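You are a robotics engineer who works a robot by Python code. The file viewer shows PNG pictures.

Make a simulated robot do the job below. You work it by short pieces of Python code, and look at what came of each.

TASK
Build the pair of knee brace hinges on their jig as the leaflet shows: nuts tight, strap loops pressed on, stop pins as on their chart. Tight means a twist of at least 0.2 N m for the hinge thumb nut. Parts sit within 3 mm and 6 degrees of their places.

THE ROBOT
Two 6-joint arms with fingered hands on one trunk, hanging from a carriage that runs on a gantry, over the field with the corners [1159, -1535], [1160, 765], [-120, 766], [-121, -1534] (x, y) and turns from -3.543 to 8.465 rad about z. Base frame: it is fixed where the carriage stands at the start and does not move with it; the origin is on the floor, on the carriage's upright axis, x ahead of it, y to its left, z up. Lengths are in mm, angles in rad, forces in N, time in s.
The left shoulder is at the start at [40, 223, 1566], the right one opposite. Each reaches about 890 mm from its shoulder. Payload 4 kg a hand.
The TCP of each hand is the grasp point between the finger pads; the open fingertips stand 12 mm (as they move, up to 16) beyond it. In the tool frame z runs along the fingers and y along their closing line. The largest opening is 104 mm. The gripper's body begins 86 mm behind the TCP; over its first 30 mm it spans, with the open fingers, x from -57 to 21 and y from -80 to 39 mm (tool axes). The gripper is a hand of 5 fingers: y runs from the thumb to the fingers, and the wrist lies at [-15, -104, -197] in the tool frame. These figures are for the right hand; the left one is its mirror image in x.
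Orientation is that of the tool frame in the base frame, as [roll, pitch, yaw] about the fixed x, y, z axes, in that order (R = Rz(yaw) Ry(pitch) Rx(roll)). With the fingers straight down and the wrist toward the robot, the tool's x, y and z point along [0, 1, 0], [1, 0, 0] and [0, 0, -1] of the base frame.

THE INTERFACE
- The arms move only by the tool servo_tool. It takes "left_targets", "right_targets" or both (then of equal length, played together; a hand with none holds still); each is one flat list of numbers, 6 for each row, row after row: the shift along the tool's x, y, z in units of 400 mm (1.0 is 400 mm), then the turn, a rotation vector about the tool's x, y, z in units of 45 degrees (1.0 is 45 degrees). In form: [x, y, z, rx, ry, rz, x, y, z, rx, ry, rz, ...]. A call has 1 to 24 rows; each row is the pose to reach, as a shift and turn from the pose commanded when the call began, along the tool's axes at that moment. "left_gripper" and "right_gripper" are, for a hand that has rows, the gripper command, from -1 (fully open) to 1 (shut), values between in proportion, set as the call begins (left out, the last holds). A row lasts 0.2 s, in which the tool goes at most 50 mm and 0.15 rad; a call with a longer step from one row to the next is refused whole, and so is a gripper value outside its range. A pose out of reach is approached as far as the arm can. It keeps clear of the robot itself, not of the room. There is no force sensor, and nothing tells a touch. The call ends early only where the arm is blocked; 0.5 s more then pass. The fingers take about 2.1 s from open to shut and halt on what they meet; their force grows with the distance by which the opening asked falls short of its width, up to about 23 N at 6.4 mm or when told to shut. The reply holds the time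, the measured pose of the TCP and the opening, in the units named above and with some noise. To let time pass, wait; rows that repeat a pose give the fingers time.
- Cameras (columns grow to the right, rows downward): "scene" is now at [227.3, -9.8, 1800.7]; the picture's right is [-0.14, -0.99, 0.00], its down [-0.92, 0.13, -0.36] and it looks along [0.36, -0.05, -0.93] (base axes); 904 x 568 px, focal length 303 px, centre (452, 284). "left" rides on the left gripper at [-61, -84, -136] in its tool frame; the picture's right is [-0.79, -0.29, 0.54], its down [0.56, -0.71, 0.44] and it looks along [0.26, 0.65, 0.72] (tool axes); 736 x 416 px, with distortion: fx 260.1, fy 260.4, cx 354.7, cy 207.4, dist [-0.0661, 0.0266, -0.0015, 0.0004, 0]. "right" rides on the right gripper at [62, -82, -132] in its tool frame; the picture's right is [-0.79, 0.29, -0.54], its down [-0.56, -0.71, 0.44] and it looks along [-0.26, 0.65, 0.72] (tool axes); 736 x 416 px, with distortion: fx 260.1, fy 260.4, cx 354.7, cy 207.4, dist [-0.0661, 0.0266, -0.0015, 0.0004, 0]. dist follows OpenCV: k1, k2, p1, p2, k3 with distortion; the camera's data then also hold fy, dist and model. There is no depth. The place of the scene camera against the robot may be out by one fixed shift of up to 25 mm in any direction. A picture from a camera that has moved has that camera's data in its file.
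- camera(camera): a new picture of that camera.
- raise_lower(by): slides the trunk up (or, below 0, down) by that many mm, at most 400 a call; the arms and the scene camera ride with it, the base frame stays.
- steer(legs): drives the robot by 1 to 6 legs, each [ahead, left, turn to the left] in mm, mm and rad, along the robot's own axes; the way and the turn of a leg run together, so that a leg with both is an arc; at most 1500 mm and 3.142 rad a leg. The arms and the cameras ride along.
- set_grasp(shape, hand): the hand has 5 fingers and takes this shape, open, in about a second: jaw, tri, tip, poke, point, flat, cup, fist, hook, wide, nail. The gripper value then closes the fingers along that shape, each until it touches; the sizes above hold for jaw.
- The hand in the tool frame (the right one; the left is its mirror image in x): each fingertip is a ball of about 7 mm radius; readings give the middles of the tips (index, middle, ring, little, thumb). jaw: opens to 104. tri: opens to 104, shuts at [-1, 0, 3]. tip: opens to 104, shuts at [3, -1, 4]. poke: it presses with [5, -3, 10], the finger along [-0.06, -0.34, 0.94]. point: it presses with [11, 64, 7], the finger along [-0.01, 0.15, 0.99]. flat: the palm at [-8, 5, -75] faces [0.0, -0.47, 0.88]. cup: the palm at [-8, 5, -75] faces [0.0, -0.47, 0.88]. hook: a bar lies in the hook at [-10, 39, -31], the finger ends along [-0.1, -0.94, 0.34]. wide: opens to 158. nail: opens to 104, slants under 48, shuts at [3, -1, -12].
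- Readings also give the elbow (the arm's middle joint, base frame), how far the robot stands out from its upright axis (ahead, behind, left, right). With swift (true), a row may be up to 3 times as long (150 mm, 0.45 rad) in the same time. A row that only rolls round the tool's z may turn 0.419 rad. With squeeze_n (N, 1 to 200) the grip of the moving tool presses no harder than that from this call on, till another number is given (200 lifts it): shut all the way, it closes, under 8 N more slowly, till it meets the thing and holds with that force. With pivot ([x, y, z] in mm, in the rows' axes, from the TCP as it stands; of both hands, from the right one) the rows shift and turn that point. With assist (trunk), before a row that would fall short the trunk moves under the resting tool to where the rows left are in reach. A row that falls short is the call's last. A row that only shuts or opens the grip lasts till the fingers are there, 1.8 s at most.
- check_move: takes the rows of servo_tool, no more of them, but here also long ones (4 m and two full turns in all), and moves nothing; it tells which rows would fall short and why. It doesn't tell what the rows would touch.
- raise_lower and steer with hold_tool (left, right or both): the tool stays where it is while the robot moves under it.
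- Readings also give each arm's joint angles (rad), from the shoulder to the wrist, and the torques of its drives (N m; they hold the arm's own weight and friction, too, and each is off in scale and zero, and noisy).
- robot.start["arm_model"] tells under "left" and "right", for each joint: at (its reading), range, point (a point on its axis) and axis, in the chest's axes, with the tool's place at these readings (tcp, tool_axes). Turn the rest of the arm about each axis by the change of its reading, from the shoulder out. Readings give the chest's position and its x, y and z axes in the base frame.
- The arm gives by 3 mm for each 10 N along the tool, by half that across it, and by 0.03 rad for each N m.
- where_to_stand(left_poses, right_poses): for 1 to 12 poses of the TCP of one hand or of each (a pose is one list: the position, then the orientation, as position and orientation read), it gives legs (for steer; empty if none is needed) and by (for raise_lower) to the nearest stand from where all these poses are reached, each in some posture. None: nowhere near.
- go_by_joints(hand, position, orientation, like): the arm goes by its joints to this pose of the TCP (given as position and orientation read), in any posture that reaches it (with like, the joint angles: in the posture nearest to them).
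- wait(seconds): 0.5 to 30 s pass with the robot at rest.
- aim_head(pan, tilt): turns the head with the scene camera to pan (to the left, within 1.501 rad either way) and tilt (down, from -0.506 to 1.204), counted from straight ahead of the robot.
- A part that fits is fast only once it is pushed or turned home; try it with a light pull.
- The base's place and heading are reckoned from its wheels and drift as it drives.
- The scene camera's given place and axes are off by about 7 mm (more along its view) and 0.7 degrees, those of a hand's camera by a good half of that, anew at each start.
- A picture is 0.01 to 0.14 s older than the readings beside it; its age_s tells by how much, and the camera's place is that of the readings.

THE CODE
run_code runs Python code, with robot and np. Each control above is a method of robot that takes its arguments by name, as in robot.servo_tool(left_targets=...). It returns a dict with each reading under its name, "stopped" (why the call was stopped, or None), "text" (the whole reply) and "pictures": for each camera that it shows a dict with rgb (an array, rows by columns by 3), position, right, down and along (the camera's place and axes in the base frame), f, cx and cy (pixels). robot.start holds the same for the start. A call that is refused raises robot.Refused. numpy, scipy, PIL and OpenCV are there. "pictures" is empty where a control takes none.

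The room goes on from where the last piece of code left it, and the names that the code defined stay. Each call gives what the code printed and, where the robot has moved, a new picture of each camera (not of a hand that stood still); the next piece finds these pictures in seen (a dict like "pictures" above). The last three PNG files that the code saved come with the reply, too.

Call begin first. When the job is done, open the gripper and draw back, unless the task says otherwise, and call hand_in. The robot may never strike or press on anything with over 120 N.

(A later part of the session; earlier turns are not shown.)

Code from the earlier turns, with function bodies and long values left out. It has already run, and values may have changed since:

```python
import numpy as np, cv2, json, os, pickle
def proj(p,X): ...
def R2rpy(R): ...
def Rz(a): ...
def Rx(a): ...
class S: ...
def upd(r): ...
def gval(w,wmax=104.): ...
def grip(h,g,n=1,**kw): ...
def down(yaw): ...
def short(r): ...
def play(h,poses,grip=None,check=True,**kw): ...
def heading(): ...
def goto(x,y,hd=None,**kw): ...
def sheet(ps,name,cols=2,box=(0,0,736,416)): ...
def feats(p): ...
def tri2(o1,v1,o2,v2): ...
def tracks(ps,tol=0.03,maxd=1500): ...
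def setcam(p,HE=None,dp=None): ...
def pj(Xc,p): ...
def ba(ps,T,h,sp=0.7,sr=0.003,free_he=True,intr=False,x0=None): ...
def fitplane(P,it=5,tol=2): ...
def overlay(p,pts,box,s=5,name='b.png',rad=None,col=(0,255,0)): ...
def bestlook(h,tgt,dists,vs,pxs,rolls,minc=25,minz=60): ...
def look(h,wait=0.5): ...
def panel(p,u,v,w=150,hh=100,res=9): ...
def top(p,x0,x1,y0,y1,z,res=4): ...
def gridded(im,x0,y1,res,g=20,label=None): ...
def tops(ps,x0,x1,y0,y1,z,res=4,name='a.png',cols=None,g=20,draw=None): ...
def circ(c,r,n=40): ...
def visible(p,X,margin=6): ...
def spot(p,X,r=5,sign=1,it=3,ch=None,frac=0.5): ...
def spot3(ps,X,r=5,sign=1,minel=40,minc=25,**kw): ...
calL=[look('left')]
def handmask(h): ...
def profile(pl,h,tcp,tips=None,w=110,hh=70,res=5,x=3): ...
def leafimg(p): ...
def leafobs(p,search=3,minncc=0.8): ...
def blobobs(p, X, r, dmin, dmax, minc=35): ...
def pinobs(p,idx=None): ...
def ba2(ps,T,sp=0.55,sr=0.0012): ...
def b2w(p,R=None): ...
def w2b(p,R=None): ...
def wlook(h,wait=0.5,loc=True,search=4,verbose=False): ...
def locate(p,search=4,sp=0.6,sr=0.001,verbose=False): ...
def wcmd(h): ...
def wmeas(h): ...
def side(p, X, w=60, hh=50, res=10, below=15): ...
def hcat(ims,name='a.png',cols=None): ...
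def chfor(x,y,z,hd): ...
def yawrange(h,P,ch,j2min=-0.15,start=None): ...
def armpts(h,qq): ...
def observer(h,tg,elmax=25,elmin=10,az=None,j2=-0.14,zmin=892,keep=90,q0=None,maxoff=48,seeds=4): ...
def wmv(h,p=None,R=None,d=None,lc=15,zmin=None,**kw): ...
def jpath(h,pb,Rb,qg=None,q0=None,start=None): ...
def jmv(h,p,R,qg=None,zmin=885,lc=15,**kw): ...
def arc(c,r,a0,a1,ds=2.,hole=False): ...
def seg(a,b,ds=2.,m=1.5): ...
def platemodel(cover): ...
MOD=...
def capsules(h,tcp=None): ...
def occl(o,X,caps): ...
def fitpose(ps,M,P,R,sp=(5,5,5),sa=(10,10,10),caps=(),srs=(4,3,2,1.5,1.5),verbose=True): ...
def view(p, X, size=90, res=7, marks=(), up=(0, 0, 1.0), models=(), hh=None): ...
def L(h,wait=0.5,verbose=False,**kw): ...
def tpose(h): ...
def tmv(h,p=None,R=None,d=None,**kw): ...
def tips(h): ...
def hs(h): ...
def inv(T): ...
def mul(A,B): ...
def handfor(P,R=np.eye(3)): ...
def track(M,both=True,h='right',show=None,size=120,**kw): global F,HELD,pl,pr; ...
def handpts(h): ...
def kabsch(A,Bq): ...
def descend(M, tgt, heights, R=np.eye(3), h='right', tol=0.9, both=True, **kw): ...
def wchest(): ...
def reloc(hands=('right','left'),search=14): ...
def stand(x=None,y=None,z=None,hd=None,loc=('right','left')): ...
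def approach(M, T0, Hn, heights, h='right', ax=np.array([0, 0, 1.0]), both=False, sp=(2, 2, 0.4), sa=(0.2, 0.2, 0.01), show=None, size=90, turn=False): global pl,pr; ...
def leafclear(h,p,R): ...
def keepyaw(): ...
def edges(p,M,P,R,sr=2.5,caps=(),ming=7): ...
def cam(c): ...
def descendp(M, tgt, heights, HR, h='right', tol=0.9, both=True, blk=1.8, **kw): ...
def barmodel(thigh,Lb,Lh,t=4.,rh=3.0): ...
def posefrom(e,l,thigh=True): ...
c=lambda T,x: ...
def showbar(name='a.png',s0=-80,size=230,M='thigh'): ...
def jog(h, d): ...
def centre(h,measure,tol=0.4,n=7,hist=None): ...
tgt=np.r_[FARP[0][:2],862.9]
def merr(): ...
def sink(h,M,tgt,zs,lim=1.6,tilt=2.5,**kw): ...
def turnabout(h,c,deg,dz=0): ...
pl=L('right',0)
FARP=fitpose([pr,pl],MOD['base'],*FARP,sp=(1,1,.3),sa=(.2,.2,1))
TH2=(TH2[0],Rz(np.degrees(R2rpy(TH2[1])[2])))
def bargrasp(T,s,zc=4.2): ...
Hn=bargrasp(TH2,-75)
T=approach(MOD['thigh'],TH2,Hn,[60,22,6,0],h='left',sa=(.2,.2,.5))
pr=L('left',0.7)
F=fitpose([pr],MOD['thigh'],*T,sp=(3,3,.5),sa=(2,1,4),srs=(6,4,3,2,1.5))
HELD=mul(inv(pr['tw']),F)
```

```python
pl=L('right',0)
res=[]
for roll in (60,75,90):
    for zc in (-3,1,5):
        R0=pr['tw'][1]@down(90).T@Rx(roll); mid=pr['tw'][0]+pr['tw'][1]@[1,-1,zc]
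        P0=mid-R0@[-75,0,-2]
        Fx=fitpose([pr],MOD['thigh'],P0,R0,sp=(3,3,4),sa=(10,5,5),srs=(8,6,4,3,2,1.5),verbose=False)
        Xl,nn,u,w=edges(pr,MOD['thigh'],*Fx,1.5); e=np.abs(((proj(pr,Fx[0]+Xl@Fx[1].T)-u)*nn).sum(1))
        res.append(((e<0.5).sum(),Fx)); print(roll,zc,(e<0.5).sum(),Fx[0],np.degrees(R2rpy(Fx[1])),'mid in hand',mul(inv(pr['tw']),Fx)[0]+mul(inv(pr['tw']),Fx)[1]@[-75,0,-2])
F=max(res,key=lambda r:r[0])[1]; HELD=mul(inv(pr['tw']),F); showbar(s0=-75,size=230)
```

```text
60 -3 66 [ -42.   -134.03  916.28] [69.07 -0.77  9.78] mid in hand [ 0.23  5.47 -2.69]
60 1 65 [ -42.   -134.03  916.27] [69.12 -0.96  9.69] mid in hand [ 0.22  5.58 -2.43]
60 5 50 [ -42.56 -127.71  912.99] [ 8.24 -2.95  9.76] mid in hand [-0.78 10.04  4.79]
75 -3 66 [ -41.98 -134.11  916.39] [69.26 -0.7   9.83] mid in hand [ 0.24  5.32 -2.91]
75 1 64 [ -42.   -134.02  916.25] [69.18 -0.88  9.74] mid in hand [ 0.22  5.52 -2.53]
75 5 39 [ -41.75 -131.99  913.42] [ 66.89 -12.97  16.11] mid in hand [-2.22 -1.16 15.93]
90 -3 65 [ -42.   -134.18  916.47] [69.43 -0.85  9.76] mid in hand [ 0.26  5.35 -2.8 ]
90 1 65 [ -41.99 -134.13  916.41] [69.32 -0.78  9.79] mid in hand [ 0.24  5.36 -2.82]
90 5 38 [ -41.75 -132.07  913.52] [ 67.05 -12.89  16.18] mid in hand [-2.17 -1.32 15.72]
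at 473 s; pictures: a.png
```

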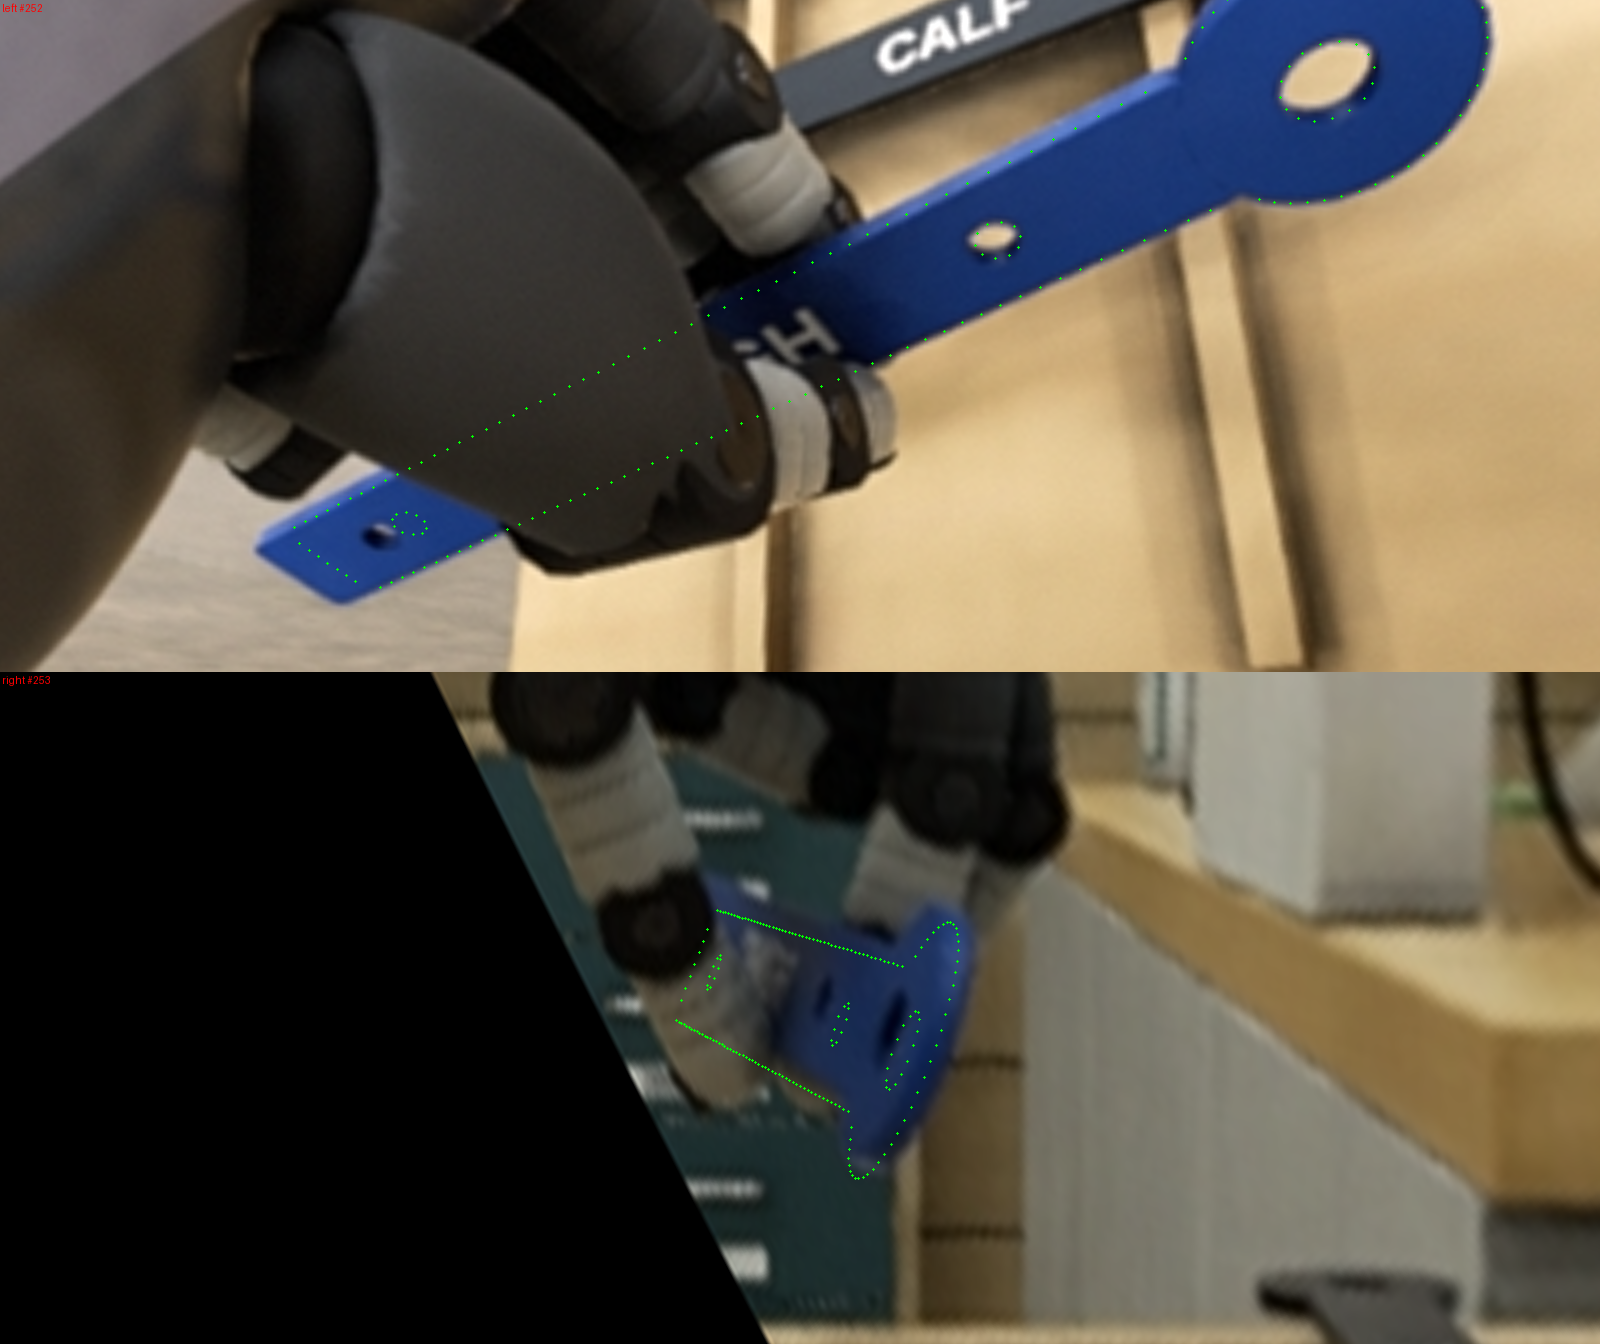

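```python
F=fitpose([pr,pl],MOD['thigh'],F[0]+[0,-2,2],F[1],sp=(4,4,4),sa=(6,5,5),srs=(8,6,4,3,2,1.5)); HELD=mul(inv(pr['tw']),F)
print('mid in hand',HELD[0]+HELD[1]@[-75,0,-2])
Rt=Rz(5)@Rx(52); low=np.array([-75,-10,-4.])
Pt=np.array([-117,-143,857.0])-Rt@low
hp,hR=handfor(Pt,Rt); print(hp,np.degrees(R2rpy(hR)),'lowest hand point',(hp+handpts('left')@hR.T)[:,2].min(),'tips z',(hp+tips('left')[[0,1,4]]@hR.T)[:,2])
tmv('left',hp+[0,0,30],hR,step=10,astep=.06); tmv('left',hp+[0,0,6],hR,step=5)
track(MOD['thigh'],h='left',sp=(3,3,3),sa=(6,4,4),srs=(6,4,3,2,1.5)); showbar(s0=-75,size=230)
print([F[0]+F[1]@[s,-10,-4] for s in(-30,-124)])
```

```text
fit P [ -41.92 -135.5   918.29] tilt/yaw [70.84  0.54 10.62] sd [0.06 0.05 0.08 0.23 0.1  0.12] n [80, 80] med 0.17
mid in hand [ 0.6   3.02 -6.53]
[-116.15 -143.18  860.82] [-162.17   -0.37 -171.88] lowest hand point 844.7745760723649 tips z [855.84 856.58 861.35]
fit P [ -40.83 -134.8   872.44] tilt/yaw [52.06  1.34  5.51] sd [0.06 0.06 0.17 0.37 0.17 0.12] n [80, 61] med 0.31
   held [-74.6   -2.06  -5.3 ] off [ 1.33 -0.75  2.01] lm [0, 40] w 3.1 tq [ 4.1  11.5   5.17 -0.61  0.4  -0.08]
[array([ -70.63, -140.68,  862.8 ]), array([-164.18, -149.7 ,  865.  ])]
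at 476 s; pictures: scene, left, a.png
```

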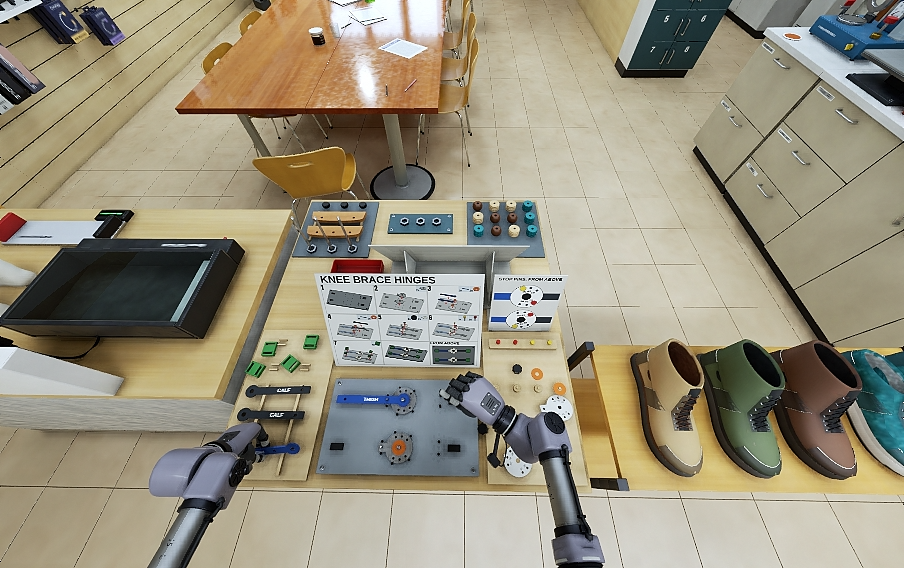

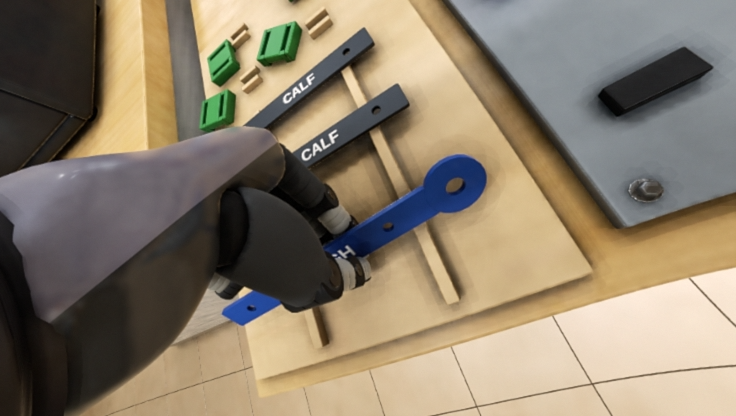

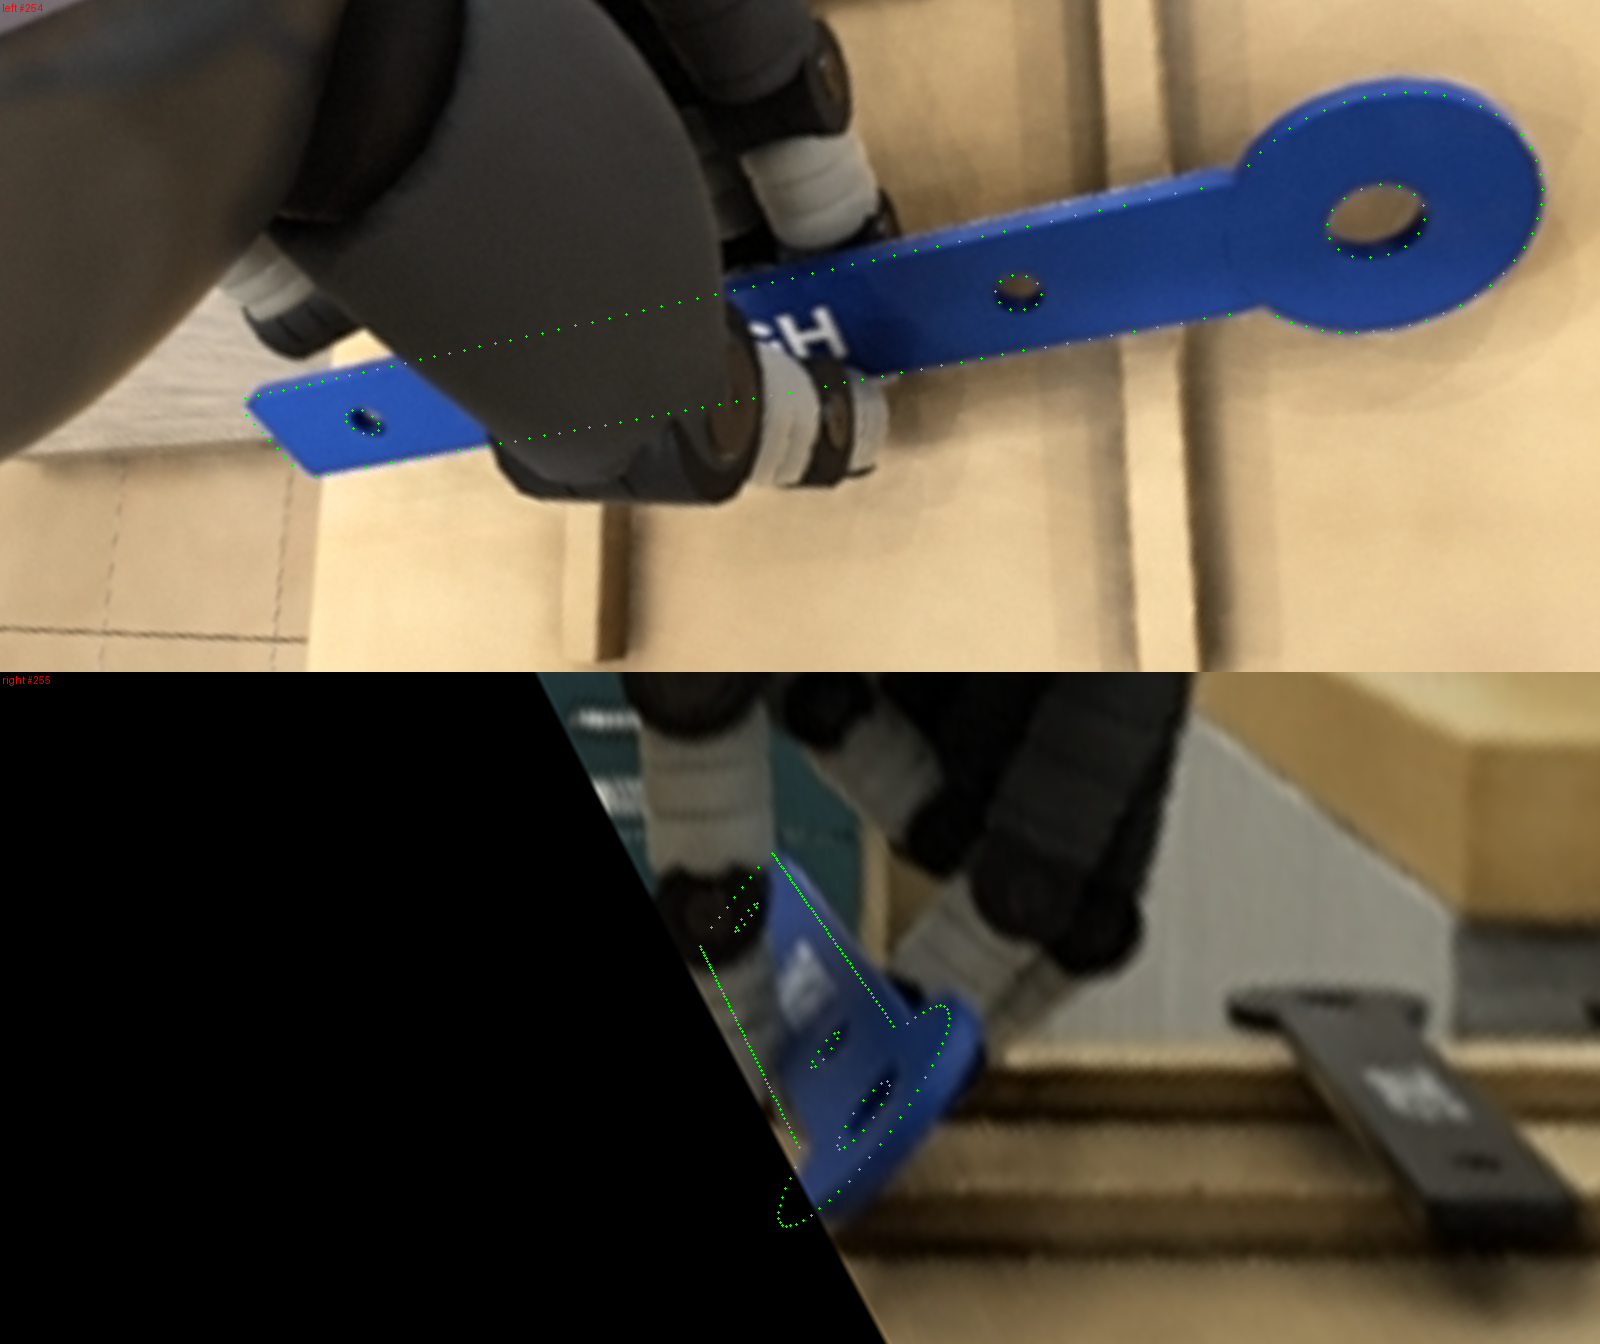

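```python
wmv('left',d=[0,0,-5],step=2)
grip('left',gval(13),squeeze_n=5); upd(robot.wait(seconds=0.6)); a1=L('left',0)
p,R=tpose('left'); print(p)
tmv('left',[p[0],p[1]+3,862.6],down(96),step=2,astep=.04); a2=L('left')
for w in (22,32,46): grip('left',gval(w)); upd(robot.wait(seconds=0.5))
a3=L('left',0)
wmv('left',d=[0,0,50],step=6); pr=L('left'); pl=L('right',0)
hcat([view(p,[-100,-138,860],200,4,up=(0,1.,0)) for p in (a1,a2,a3,pr)],'a.png',2)
```

```text
[-116.2  -144.53  863.36]
at 489 s; pictures: scene, left, a.png
```

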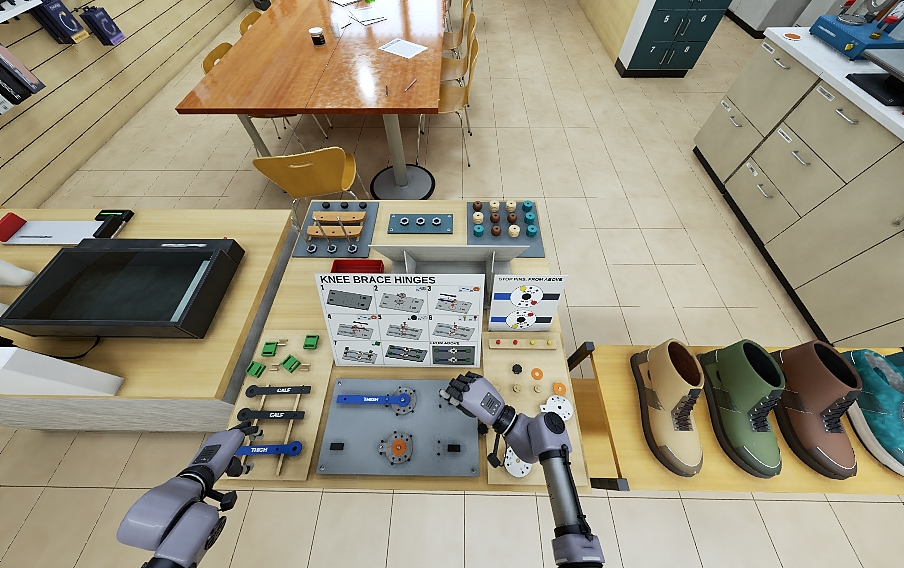

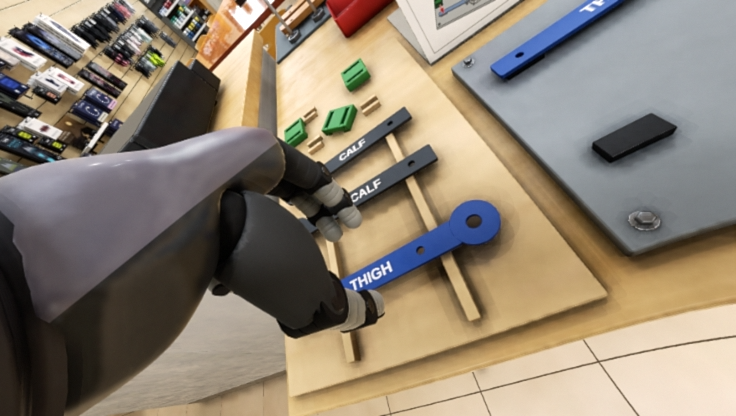

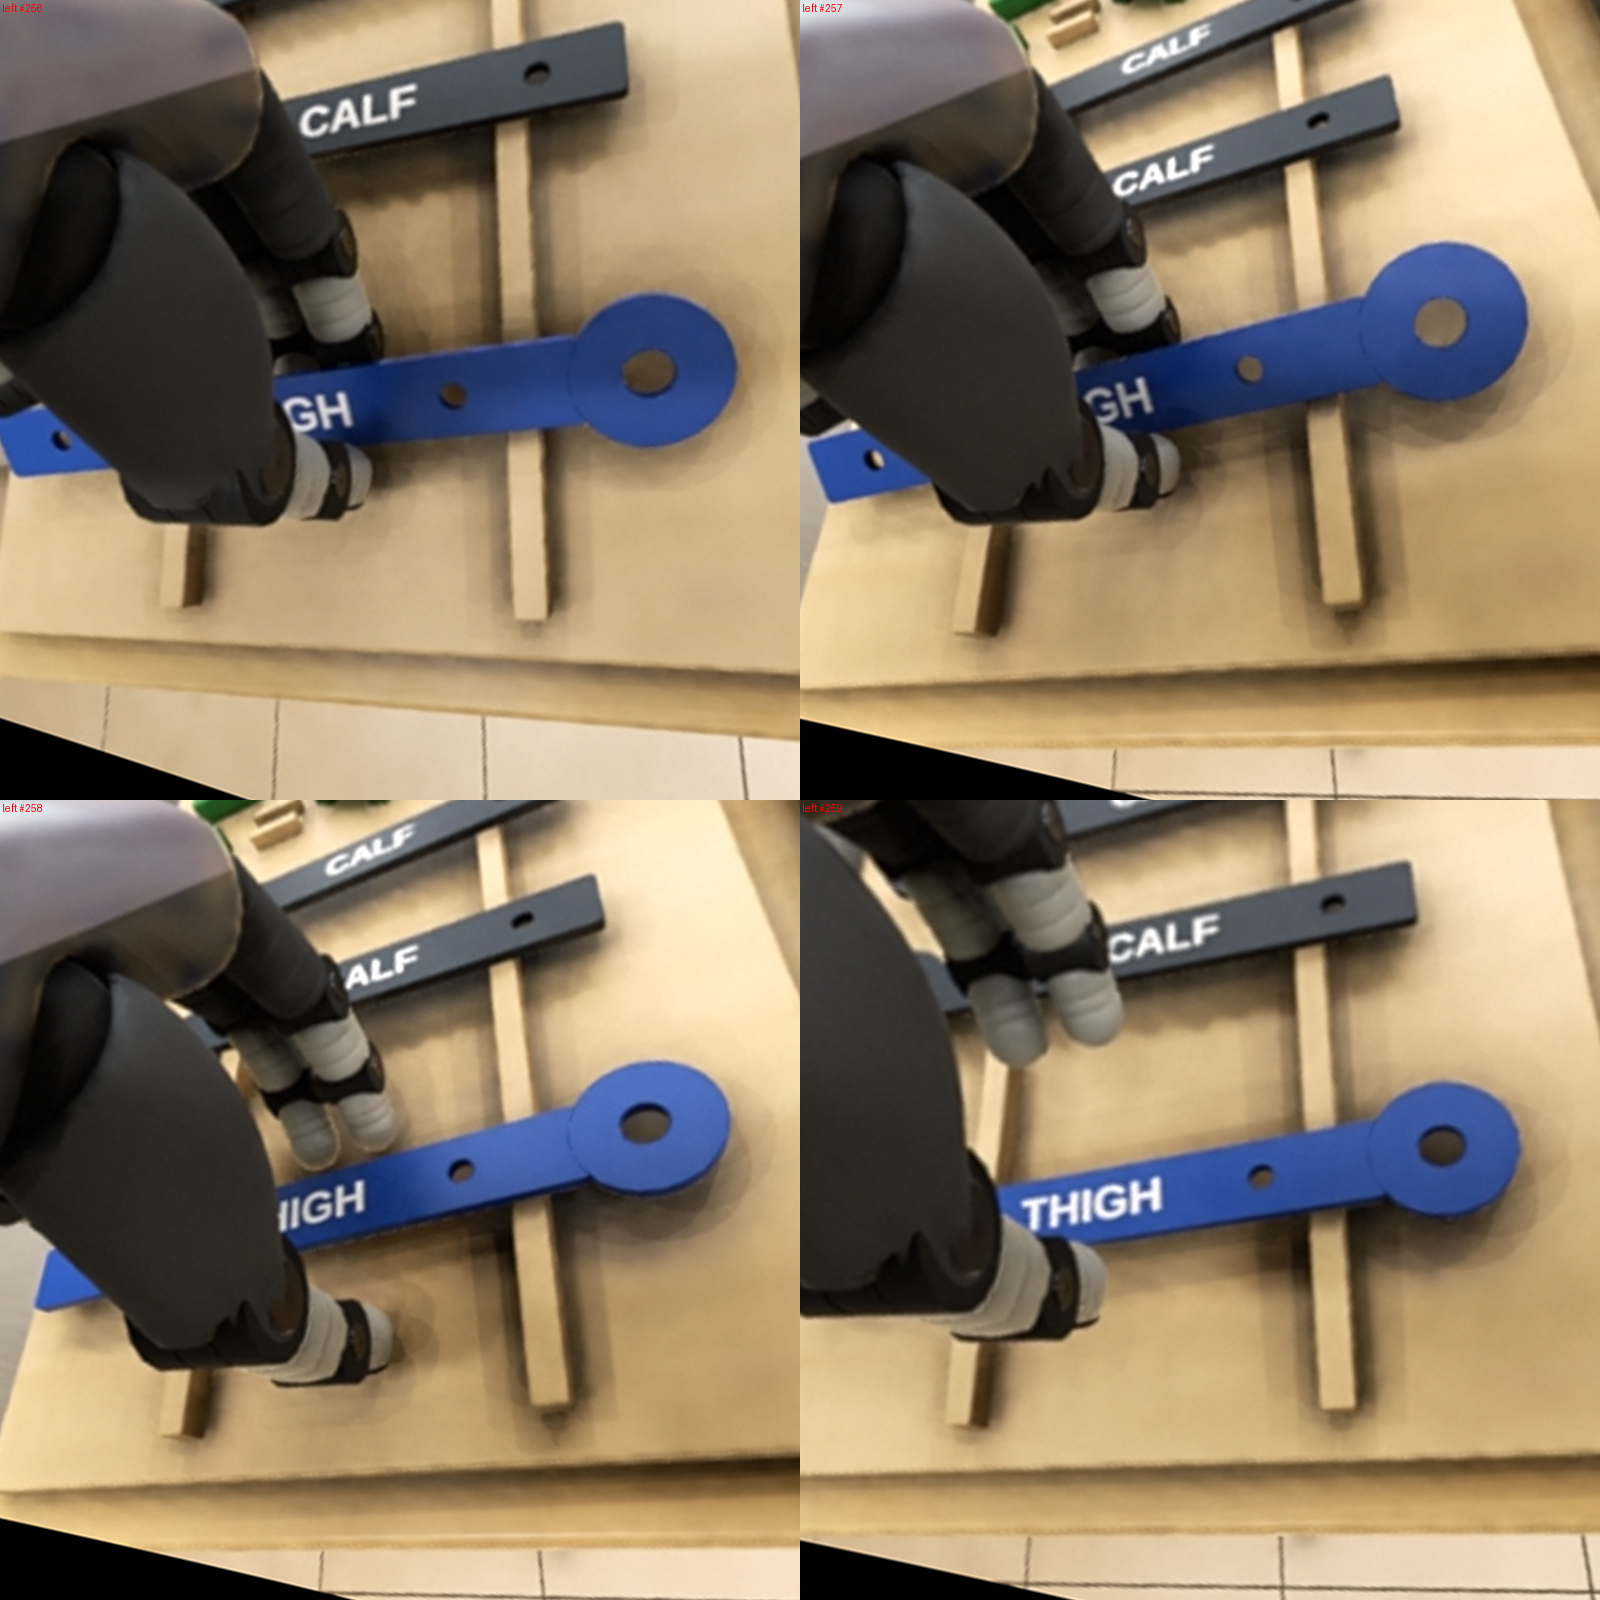

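```python
TH2=fitpose([pr,a3,pl],MOD['thigh'],[-41,-128,860.8],Rz(6),sp=(6,6,.5),sa=(.2,.2,4),srs=(10,8,6,4,3,2,1.5))
TH2=(np.r_[TH2[0][:2],860.8],Rz(np.degrees(R2rpy(TH2[1])[2])))
def bargrasp(T,s,zc=5.3,tilt=-5,sx=1):
    th=np.degrees(R2rpy(T[1])[2]); GR=down(th+90)@Rx(tilt); mid=T[0]+T[1]@[s,0,-2]
    Gp=mid-GR@[sx,-1.8,zc]; return mul(inv((Gp,GR)),T)
grip('left',gval(32)); Hn=bargrasp(TH2,-75)
T=approach(MOD['thigh'],TH2,Hn,[40,18,6,0],h='left',sa=(.2,.2,.5))
grip('left',gval(15),squeeze_n=5); pr=L('left',1.0); hs('left'); pl=L('right',0)
F=fitpose([pr],MOD['thigh'],*T,sp=(3,3,.5),sa=(3,1,4),srs=(6,4,3,2,1.5)); HELD=mul(inv(pr['tw']),F); print(HELD[0])
showbar(s0=-75,size=230)
```

```text
fit P [ -40.89 -131.82  861.14] tilt/yaw [-0.31 -0.46  2.03] sd [0.05 0.08 0.12 0.18 0.09 0.05] n [123, 116, 97] med 0.44
  z 40 part [ -42.18 -130.99  860.18] [-0.33  0.16  2.75] in hand [-73.53  -4.96  43.4 ] err [ 0.47 -3.33  0.09] off [-0.17 -0.27  0.81] lm 4 tq [1.76 4.39 0.75]
  z 18 part [ -40.66 -130.73  860.08] [-0.36  0.13  2.87] in hand [-73.41  -3.41  21.58] err [ 0.59 -1.78  0.27] off [1.92 0.37 1.06] lm 0 tq [0.94 5.05 0.82]
  z 6 part [ -41.71 -130.2   859.92] [-0.25 -0.09  2.96] in hand [-74.34  -0.47  10.95] err [-0.34  1.16  1.64] off [ 0.6  -0.95  2.41] lm 0 tq [1.62 4.88 0.86]
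  z 0 part [ -40.03 -130.06  860.23] [-0.19  0.01  2.6 ] in hand [-73.73  -2.03   3.86] err [ 0.27 -0.4   0.55] off [ 2.53 -0.1   3.22] lm 0 tq [1.94 4.89 0.88]
left t 497.9 meas-cmd [ 2.53 -0.1   3.22] [-0.17  0.07 -0.33] w 18.1 tq [ 1.52 11.44  5.08 -0.53  0.8  -0.09] tips [[-6.9, 15.0, 2.4], [10.1, 14.8, 4.1], [-0.1, -16.9, 2.9]]
fit P [ -40.32 -122.91  860.41] tilt/yaw [0.26 0.68 5.22] sd [0.11 0.32 0.43 0.46 0.21 0.14] n [78] med 0.20
[-73.67   5.11   4.26]
at 498 s; pictures: scene, left, a.png
```

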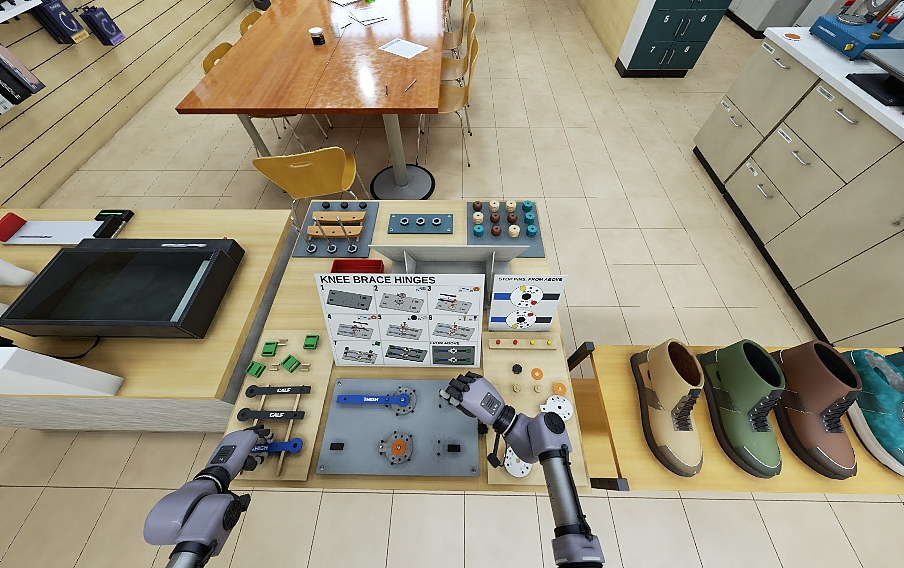

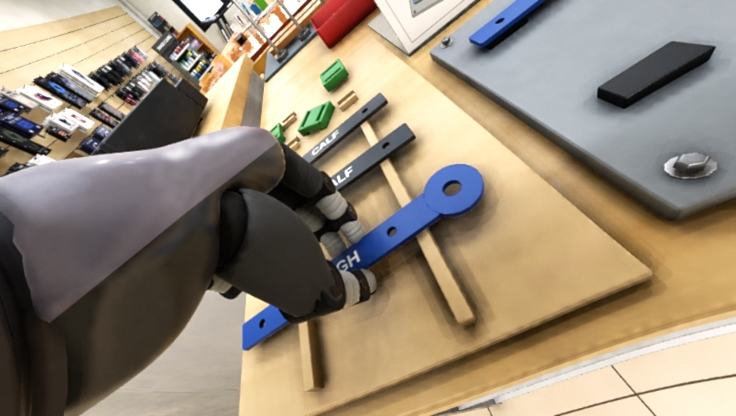

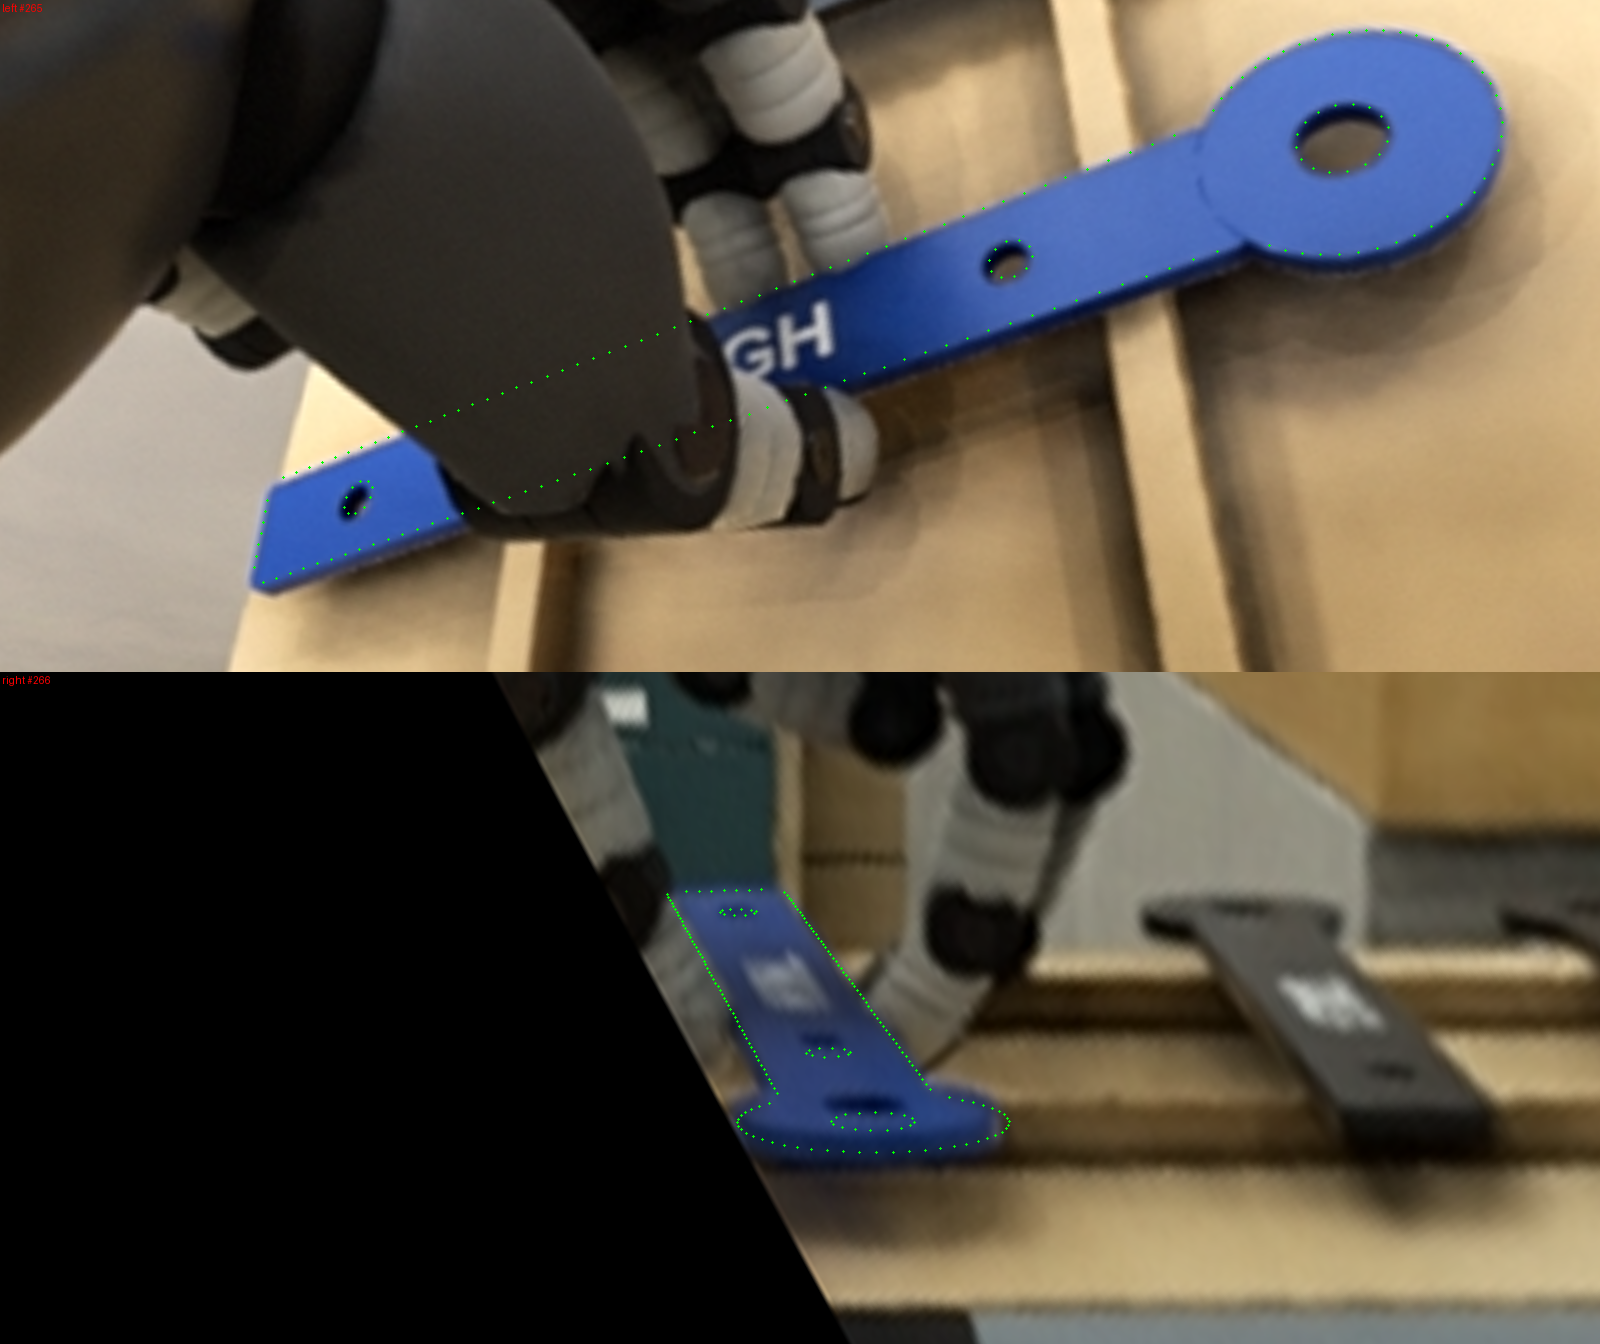

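```python
import inspect
import re
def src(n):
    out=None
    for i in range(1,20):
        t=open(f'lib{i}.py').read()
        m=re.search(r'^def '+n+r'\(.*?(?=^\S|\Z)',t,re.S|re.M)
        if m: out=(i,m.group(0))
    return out
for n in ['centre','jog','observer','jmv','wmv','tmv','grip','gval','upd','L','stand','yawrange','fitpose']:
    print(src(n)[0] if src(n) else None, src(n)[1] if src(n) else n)
```

```text
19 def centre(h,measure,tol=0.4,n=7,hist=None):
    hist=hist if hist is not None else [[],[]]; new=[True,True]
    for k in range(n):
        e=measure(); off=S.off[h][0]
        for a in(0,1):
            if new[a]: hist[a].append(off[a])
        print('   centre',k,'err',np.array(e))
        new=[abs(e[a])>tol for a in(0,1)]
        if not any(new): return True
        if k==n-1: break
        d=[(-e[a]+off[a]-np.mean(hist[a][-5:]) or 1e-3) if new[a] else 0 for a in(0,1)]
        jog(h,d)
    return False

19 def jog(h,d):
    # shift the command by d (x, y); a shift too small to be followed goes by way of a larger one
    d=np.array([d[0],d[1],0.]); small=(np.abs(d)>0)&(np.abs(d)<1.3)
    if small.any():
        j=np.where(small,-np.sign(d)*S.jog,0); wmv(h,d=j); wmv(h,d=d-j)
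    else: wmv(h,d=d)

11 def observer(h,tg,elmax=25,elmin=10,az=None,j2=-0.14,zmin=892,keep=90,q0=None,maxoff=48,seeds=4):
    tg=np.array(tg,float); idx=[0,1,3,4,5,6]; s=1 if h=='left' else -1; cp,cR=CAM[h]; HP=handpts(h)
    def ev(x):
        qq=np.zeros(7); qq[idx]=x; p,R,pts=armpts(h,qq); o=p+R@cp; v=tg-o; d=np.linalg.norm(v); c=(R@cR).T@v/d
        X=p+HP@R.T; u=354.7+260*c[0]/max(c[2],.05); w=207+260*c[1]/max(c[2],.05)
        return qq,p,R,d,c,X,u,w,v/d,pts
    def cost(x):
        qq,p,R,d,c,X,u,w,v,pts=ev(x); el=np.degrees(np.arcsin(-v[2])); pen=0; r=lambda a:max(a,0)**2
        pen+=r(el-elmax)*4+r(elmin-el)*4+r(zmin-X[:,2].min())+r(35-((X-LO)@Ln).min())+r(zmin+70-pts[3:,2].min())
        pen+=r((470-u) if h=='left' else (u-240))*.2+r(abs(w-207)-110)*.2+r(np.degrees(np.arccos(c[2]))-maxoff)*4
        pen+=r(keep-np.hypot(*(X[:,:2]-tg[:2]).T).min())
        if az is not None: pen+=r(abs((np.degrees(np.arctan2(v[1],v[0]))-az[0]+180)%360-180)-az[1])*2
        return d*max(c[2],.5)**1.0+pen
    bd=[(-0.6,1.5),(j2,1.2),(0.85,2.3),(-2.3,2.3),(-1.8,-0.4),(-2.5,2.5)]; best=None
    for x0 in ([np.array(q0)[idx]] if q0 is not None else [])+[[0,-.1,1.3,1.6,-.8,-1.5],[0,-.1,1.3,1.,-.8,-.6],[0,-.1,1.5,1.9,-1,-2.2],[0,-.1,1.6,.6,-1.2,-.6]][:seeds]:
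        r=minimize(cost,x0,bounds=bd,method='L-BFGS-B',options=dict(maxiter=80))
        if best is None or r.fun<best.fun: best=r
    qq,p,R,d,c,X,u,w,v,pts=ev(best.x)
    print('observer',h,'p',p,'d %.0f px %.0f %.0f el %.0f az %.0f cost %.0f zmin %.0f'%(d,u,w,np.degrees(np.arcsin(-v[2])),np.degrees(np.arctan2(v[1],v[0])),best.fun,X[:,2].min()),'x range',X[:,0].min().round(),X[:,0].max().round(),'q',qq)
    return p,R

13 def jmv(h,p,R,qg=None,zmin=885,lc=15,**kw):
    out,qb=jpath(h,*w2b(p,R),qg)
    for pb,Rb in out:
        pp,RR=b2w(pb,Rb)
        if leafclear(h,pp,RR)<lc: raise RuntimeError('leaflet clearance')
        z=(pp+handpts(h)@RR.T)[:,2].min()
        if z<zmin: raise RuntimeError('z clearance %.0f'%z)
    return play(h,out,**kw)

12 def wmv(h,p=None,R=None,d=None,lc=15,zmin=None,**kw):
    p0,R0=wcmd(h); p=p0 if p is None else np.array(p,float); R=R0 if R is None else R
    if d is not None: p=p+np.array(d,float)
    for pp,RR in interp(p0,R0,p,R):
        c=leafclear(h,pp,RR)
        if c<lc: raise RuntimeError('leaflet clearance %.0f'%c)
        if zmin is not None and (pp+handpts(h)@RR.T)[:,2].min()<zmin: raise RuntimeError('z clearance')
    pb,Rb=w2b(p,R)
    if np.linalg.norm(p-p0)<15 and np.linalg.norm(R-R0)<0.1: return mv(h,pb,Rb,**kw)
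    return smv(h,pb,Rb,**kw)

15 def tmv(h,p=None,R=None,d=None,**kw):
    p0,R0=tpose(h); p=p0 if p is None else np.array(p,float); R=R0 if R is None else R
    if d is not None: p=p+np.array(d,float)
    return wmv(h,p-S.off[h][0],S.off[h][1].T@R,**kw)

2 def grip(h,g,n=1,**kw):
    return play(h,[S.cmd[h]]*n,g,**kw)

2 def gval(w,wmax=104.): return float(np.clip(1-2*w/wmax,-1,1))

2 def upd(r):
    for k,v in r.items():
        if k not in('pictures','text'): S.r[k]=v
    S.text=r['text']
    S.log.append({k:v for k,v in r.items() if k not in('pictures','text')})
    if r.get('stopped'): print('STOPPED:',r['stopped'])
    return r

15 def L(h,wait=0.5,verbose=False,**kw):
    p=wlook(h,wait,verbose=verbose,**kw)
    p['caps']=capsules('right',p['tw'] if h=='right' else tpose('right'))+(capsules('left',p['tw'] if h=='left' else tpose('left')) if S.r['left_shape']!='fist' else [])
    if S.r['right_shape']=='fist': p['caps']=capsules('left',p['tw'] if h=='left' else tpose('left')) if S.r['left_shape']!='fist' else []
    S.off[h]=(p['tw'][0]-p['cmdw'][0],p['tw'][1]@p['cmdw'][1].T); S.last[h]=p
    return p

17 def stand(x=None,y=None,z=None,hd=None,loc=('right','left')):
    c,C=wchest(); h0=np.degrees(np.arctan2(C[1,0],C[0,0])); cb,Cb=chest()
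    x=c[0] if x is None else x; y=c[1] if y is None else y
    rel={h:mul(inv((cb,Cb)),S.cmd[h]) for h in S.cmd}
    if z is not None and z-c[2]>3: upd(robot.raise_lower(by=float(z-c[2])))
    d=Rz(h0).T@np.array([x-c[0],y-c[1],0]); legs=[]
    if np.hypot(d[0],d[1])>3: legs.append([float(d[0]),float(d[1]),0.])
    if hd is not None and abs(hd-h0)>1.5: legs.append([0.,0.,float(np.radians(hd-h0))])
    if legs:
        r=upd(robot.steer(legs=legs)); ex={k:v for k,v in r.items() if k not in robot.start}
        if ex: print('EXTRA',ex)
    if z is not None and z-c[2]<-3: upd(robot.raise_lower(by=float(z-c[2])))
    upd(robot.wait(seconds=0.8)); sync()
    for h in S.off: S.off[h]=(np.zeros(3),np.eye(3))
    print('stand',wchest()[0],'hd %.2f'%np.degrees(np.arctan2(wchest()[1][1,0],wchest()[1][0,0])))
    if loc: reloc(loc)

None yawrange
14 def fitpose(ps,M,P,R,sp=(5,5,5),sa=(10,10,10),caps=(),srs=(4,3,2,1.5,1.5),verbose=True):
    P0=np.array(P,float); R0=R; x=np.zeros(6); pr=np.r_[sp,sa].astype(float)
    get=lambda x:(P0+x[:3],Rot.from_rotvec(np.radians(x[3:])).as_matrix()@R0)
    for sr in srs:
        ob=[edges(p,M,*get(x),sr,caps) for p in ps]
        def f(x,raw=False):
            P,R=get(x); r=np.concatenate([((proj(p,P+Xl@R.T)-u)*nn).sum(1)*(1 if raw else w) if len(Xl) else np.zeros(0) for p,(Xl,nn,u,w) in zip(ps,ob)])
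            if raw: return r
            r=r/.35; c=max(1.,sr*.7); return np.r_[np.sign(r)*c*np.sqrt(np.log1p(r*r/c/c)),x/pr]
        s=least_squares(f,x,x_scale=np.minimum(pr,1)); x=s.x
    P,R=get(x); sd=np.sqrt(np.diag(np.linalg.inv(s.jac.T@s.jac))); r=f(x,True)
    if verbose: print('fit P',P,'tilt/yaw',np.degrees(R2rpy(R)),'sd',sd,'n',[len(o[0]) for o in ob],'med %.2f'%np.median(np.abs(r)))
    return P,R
at 498 s; pictures: none, as the robot has not moved
```

```python
print(HELD[0], np.degrees(R2rpy(F[1])), F[0])
wmv('left',d=[0,0,8],step=2)
track(MOD['thigh'],both=True,h='left',sa=(8,3,3))
hs('left')
showbar('a.png')
```

```text
[-73.67   5.11   4.26] [0.26 0.68 5.22] [ -40.32 -122.91  860.41]
fit P [ -42.57 -125.45  871.42] tilt/yaw [ 0.22 -1.23  4.42] sd [0.06 0.09 0.09 0.3  0.12 0.11] n [74, 92] med 0.37
   held [-73.07   3.62   0.12] off [ 0.83 -0.8   2.22] lm [0, 40] w 18.0 tq [ 1.76 10.78  4.97 -0.53  0.86 -0.11]
left t 499.5 meas-cmd [ 0.83 -0.8   2.22] [-0.17  0.07 -0.33] w 18.0 tq [ 1.76 10.78  4.97 -0.53  0.86 -0.11] tips [[-6.9, 15.0, 2.4], [9.7, 15.5, 4.2], [-0.1, -16.9, 2.9]]
at 500 s; pictures: scene, left, a.png
```

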